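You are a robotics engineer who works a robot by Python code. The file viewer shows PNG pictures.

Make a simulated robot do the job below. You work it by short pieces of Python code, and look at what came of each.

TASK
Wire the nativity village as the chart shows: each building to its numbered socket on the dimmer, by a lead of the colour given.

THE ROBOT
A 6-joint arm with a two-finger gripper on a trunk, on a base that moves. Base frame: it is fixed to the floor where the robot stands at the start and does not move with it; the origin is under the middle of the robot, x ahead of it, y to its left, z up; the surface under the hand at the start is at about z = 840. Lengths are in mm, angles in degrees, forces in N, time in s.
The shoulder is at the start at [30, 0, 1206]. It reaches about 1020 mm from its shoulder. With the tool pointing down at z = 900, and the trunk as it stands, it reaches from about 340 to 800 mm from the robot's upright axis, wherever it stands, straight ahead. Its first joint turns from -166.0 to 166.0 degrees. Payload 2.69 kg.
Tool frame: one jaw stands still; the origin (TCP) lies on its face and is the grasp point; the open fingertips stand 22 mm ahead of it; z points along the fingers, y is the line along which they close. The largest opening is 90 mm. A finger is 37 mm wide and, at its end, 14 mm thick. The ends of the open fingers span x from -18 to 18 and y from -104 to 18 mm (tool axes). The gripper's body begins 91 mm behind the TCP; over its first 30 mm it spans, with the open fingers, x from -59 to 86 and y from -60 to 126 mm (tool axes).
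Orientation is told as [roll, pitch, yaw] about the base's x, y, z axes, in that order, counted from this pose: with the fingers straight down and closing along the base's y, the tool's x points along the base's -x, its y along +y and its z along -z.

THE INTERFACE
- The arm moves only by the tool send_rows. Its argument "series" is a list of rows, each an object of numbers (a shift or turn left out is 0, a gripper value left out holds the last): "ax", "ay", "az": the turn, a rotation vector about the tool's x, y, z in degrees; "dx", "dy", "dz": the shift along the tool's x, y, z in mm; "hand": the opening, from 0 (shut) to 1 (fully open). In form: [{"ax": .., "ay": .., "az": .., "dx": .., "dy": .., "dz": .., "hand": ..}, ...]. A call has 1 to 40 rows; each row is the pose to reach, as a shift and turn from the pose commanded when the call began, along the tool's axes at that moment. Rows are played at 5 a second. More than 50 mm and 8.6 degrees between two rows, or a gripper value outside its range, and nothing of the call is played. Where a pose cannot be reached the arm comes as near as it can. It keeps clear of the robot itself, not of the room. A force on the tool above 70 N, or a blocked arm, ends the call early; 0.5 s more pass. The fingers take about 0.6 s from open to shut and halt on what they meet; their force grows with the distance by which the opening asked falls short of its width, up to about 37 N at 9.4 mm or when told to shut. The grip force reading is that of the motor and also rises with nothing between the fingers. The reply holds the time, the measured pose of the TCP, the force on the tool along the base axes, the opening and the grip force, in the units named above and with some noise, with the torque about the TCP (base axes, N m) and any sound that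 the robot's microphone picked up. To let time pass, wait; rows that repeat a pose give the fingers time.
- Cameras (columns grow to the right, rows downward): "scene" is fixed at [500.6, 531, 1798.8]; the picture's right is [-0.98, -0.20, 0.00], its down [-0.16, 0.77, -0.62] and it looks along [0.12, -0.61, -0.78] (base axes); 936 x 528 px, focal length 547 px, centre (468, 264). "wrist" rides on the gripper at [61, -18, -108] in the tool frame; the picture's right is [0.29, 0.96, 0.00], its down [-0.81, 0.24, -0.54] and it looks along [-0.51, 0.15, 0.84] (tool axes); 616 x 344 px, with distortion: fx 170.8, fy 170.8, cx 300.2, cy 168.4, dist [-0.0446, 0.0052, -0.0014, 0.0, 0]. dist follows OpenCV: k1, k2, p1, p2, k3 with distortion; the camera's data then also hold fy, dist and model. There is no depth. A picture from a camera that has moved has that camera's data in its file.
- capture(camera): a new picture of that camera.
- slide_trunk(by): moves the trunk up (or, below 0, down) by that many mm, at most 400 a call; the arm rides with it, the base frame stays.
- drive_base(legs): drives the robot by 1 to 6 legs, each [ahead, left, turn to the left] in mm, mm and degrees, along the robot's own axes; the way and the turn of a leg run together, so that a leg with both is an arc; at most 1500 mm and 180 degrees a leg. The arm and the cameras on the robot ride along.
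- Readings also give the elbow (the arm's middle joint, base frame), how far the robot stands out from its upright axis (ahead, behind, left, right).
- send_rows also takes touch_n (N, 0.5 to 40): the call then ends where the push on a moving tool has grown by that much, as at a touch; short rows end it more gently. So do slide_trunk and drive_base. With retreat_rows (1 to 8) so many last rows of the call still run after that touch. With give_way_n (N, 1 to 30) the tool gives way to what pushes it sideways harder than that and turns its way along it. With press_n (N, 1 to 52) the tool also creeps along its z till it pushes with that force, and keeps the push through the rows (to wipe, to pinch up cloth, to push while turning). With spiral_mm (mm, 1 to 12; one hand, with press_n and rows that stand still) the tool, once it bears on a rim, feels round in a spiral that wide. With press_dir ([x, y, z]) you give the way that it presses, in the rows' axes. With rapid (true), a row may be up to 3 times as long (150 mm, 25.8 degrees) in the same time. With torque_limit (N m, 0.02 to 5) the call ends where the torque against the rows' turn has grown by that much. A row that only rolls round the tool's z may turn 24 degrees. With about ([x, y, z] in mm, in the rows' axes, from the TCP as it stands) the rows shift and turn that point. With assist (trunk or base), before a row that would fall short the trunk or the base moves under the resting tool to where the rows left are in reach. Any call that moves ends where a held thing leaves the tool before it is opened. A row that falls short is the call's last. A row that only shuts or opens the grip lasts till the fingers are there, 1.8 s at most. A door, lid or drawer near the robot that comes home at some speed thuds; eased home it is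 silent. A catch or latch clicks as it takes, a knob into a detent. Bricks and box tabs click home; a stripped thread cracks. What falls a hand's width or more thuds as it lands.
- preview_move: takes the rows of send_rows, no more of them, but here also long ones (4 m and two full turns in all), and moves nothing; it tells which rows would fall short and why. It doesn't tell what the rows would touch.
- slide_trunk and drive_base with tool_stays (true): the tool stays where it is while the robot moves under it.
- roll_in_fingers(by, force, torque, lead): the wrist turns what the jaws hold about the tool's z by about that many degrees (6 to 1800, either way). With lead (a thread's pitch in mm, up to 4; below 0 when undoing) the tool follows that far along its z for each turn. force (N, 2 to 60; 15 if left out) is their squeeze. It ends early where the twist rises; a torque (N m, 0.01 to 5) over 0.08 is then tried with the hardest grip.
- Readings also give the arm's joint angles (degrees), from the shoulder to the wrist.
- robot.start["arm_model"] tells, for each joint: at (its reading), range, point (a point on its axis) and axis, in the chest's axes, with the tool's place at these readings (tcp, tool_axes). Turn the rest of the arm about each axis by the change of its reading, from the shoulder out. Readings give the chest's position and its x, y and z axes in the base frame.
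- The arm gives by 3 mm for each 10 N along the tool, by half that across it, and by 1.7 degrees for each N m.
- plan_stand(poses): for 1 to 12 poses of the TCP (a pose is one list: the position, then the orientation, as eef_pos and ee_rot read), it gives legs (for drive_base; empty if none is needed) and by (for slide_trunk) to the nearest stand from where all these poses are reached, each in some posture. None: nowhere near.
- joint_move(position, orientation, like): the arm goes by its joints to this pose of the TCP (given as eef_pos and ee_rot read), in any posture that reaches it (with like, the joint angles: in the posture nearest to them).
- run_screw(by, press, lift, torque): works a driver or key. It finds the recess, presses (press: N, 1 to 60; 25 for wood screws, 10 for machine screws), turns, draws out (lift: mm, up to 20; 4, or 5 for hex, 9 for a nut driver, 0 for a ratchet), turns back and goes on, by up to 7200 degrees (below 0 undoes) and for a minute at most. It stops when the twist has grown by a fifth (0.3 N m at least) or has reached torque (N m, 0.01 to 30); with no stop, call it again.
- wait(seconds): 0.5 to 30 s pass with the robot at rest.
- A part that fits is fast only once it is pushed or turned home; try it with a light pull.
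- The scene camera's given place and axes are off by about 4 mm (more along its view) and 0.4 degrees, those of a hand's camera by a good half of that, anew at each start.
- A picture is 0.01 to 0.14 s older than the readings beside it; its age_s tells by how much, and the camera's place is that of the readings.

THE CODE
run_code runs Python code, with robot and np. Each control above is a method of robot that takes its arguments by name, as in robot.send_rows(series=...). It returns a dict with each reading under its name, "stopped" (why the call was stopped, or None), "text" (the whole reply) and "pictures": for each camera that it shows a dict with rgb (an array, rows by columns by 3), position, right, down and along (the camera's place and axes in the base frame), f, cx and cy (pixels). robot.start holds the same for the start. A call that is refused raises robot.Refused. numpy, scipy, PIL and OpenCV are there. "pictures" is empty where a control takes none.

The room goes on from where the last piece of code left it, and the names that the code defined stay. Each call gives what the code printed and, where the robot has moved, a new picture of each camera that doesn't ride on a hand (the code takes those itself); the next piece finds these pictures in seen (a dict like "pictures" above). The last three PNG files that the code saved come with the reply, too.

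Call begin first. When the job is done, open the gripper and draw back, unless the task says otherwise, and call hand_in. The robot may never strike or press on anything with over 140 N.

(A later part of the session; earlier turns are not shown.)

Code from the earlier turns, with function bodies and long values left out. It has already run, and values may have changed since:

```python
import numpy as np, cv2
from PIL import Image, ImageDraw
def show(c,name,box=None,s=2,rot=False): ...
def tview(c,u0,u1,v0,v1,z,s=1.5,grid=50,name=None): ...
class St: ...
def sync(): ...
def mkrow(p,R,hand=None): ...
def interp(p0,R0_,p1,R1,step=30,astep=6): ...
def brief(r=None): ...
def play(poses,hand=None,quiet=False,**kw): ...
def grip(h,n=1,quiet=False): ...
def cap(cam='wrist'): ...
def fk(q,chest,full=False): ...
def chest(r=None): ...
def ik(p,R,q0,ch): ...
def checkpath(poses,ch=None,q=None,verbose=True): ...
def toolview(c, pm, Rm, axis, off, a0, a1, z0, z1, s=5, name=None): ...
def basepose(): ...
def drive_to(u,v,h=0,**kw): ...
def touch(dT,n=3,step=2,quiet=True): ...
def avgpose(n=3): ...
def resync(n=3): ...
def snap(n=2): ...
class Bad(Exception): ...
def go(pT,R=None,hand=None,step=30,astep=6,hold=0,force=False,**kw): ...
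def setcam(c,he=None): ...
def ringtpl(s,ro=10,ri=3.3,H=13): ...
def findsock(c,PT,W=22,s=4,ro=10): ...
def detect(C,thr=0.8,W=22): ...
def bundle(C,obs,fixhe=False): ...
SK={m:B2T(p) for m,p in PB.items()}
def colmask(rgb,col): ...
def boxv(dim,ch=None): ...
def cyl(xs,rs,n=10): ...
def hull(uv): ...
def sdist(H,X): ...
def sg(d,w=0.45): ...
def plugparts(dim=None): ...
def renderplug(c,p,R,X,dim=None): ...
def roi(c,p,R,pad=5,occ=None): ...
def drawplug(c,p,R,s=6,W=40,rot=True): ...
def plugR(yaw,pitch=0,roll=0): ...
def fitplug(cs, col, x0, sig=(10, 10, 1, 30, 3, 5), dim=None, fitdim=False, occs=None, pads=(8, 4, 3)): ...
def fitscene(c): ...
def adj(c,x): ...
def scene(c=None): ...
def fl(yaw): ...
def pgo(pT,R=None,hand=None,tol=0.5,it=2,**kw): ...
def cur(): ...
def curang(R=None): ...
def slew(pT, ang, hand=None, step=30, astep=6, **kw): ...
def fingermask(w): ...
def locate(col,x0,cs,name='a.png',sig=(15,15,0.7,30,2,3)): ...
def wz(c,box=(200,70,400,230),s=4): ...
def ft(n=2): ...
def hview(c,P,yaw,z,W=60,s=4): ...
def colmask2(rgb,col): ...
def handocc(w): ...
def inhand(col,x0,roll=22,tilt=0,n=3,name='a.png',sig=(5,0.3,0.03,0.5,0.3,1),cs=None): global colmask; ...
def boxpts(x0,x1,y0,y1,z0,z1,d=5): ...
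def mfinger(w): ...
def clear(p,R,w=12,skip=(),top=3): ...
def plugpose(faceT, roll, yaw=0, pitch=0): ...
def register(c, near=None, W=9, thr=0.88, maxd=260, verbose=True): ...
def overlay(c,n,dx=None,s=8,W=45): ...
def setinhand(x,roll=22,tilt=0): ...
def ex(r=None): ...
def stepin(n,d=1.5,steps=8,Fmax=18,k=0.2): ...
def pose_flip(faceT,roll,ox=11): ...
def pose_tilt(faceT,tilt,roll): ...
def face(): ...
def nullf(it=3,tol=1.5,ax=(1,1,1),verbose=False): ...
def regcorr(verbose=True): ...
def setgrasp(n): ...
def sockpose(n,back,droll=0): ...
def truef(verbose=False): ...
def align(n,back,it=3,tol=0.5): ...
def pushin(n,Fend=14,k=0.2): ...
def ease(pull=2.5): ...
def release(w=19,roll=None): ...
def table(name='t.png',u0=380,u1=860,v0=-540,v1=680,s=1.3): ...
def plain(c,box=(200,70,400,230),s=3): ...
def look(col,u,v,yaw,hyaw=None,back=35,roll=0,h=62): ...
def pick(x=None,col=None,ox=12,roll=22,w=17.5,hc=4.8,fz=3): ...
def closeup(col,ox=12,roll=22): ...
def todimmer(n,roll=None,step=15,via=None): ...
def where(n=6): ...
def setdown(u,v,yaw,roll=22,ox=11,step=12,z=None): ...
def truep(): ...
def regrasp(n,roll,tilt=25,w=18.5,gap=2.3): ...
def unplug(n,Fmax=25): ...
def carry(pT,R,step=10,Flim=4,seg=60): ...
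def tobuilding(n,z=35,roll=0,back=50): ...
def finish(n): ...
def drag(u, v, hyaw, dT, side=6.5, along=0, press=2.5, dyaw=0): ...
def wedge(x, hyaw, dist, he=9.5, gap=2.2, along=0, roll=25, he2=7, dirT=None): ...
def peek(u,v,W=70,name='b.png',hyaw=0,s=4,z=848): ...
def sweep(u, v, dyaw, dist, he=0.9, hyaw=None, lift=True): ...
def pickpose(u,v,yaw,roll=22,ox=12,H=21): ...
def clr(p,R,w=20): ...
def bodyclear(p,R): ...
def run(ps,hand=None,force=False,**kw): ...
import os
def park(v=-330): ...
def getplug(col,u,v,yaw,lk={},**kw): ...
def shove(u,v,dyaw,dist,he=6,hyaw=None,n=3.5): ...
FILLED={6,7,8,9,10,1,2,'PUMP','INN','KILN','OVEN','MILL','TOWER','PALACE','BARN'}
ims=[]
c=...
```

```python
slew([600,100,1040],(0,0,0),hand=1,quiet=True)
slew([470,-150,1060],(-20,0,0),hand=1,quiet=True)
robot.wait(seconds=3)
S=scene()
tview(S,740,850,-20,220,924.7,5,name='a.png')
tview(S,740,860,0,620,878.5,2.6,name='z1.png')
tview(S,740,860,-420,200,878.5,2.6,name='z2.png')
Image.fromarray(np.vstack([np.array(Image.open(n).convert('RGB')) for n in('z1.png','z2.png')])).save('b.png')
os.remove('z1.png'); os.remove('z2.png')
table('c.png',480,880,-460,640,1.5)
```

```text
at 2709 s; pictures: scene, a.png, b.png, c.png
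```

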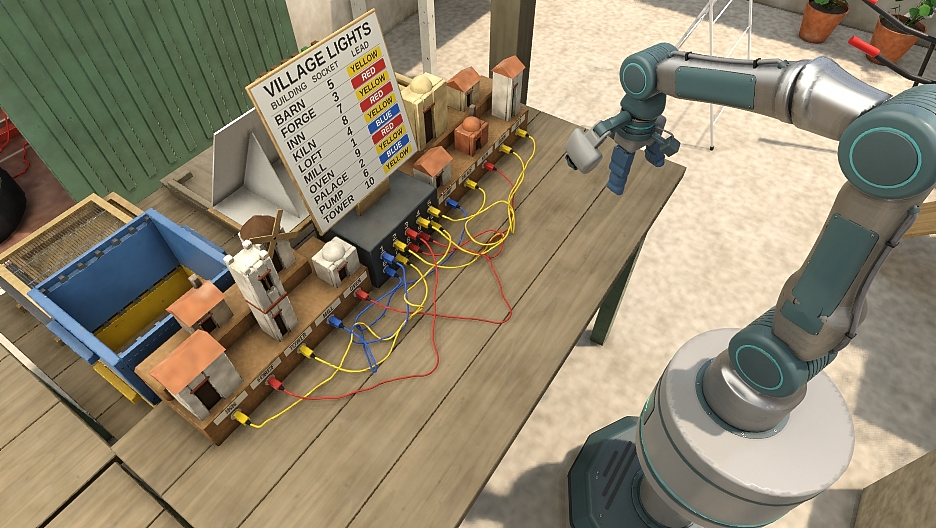

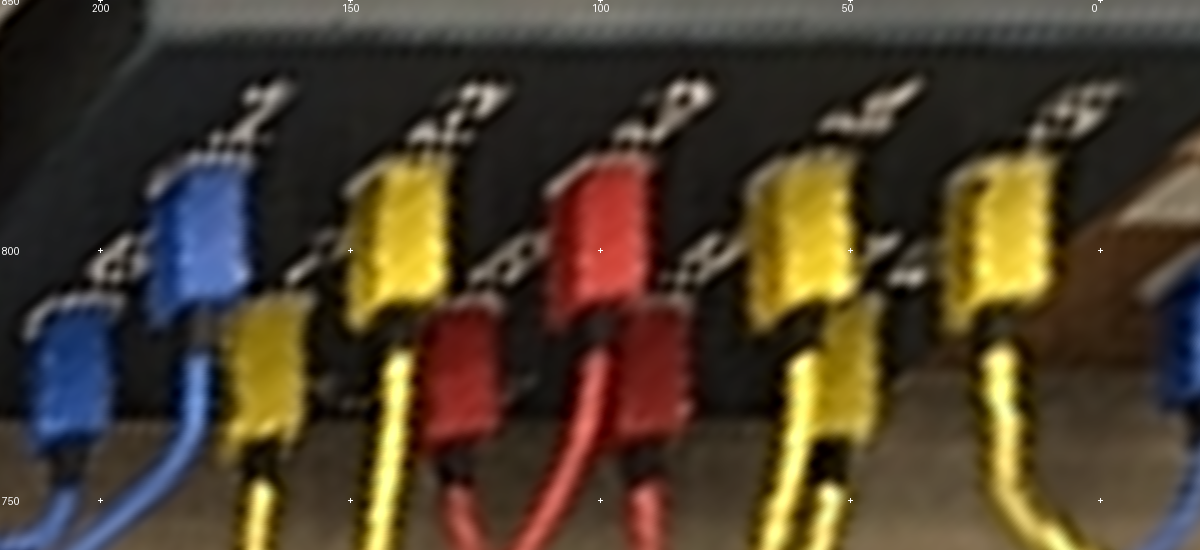

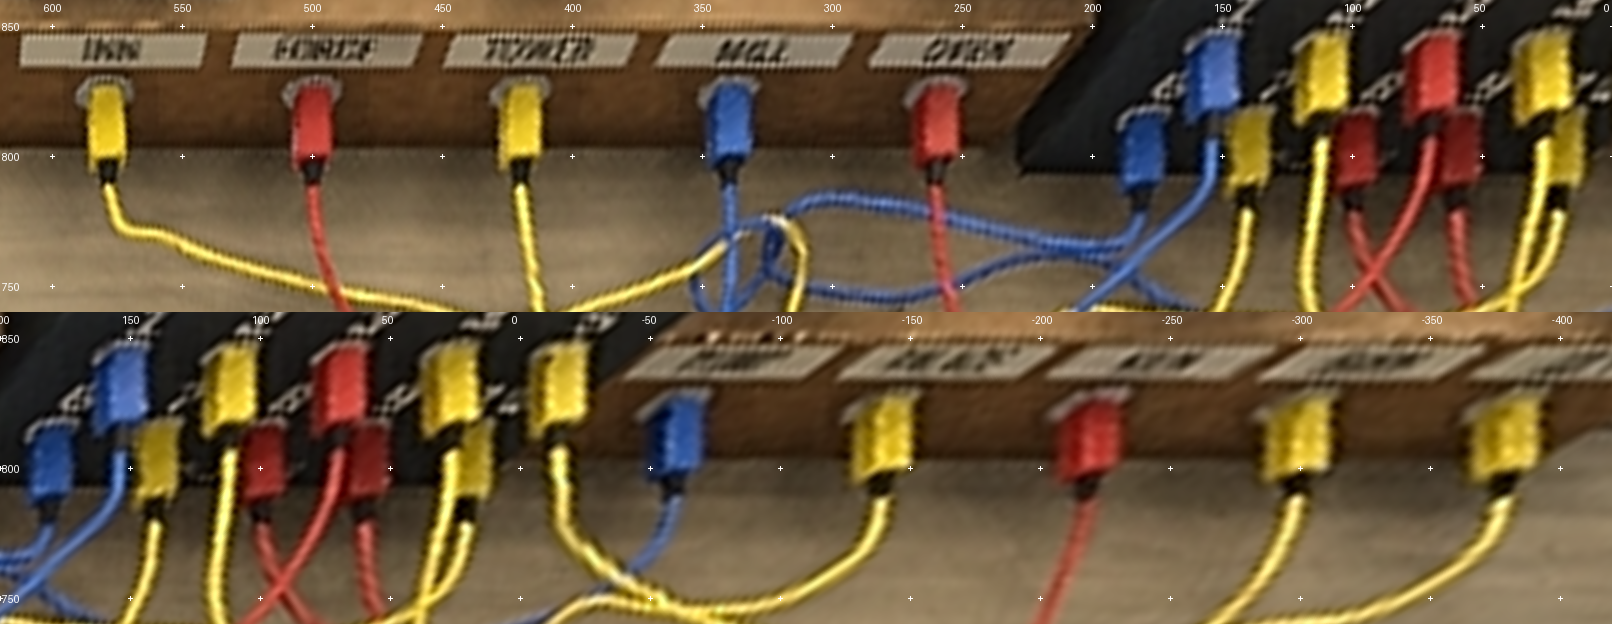

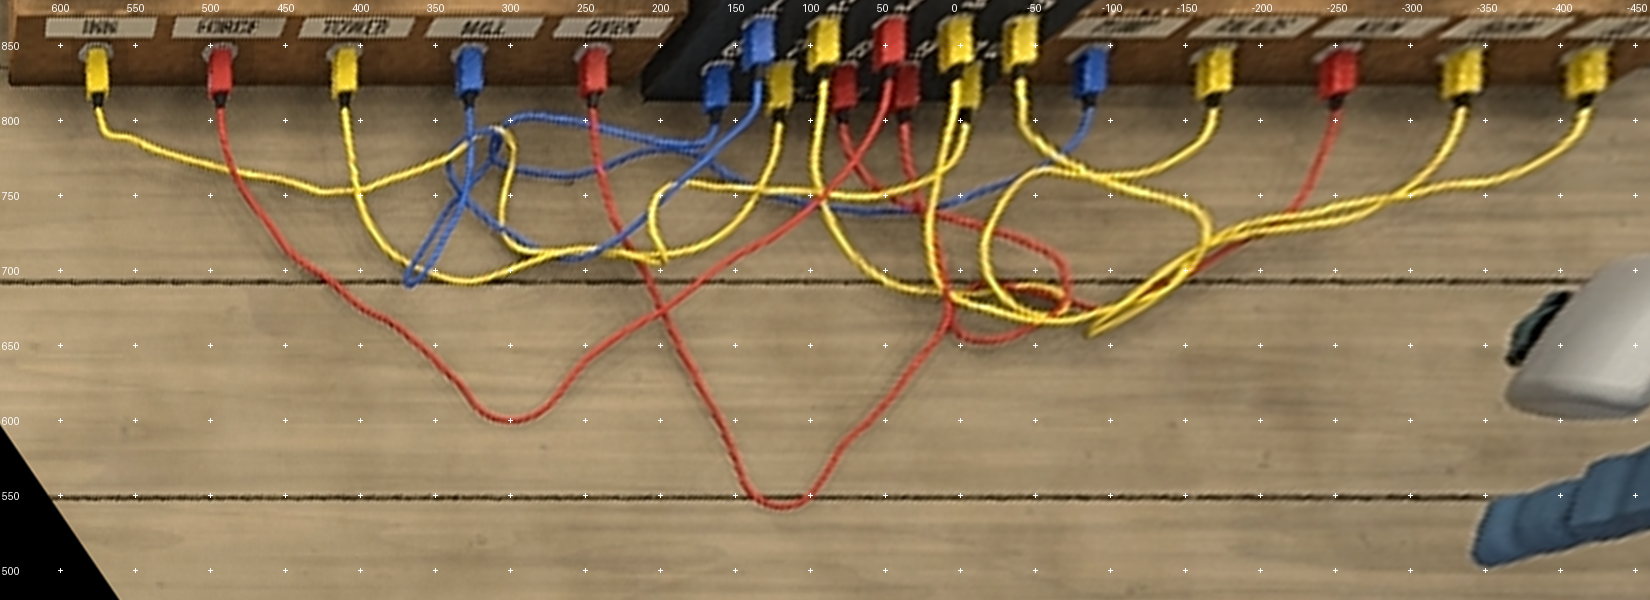

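```python
a=robot.start['pictures']['scene']['rgb']; b=robot.capture(camera='scene')['pictures']['scene']['rgb']
d=np.abs(cv2.GaussianBlur(a,(3,3),0).astype(int)-cv2.GaussianBlur(b,(3,3),0).astype(int)).max(2)
Image.fromarray(np.vstack([a,np.repeat(np.clip(d*3,0,255).astype(np.uint8)[...,None],3,2)])).save('a.png')
r=robot.wait(seconds=1); print(r['text'][:400])
```

```text
time: 2709.5
eef_pos: [373.3, -318.0, 1060.2]
ee_rot: [0.1, -0.3, -42.7]
force: [-0.6, 0.8, -0.2]
mean force: [-0.15, 0.29, 0.22]
torque: [0.03, -0.01, 0.05]
opening: 89.6
finger_force: 0.0
joint angles: [21.4, 0.2, 0.0, 110.6, 0.2, 68.8, -1.7]
elbow: [109.2, -64.1, 1396.0]
trunk travel left (down, up): [-58.0, 482.0]
robot x, y, heading: [50.8, -20.6, -22.8]
stands out: [520.0, 270.0, 270.0, 270.
at 2710 s; pictures: scene, a.png
```

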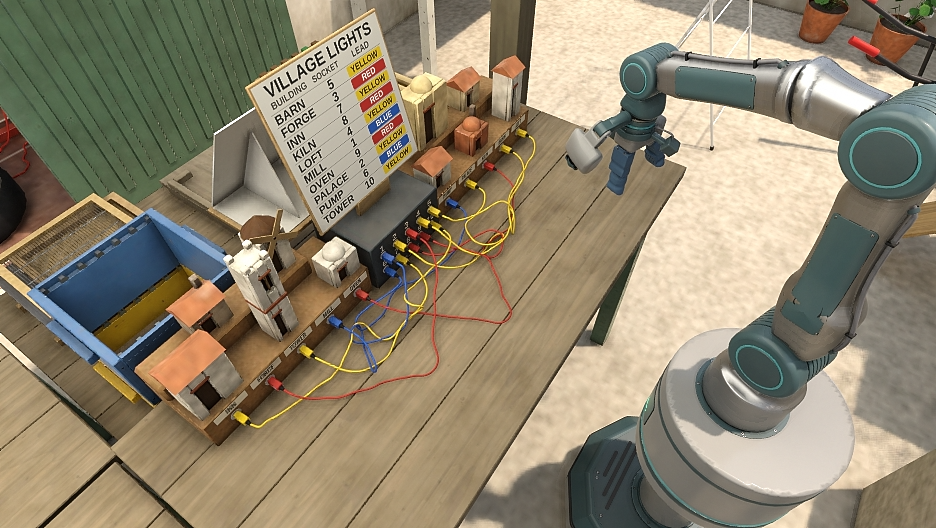

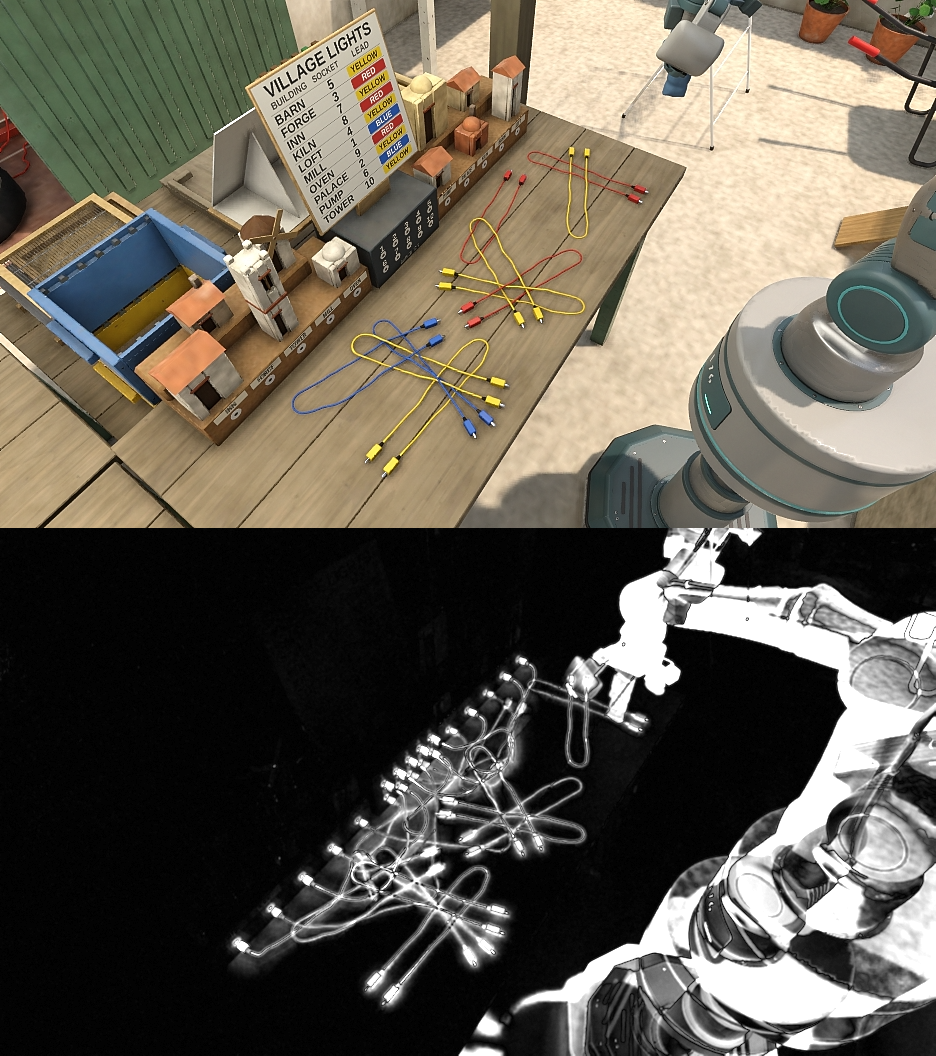

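Request:
hand_in()

```text
Handed in.
```

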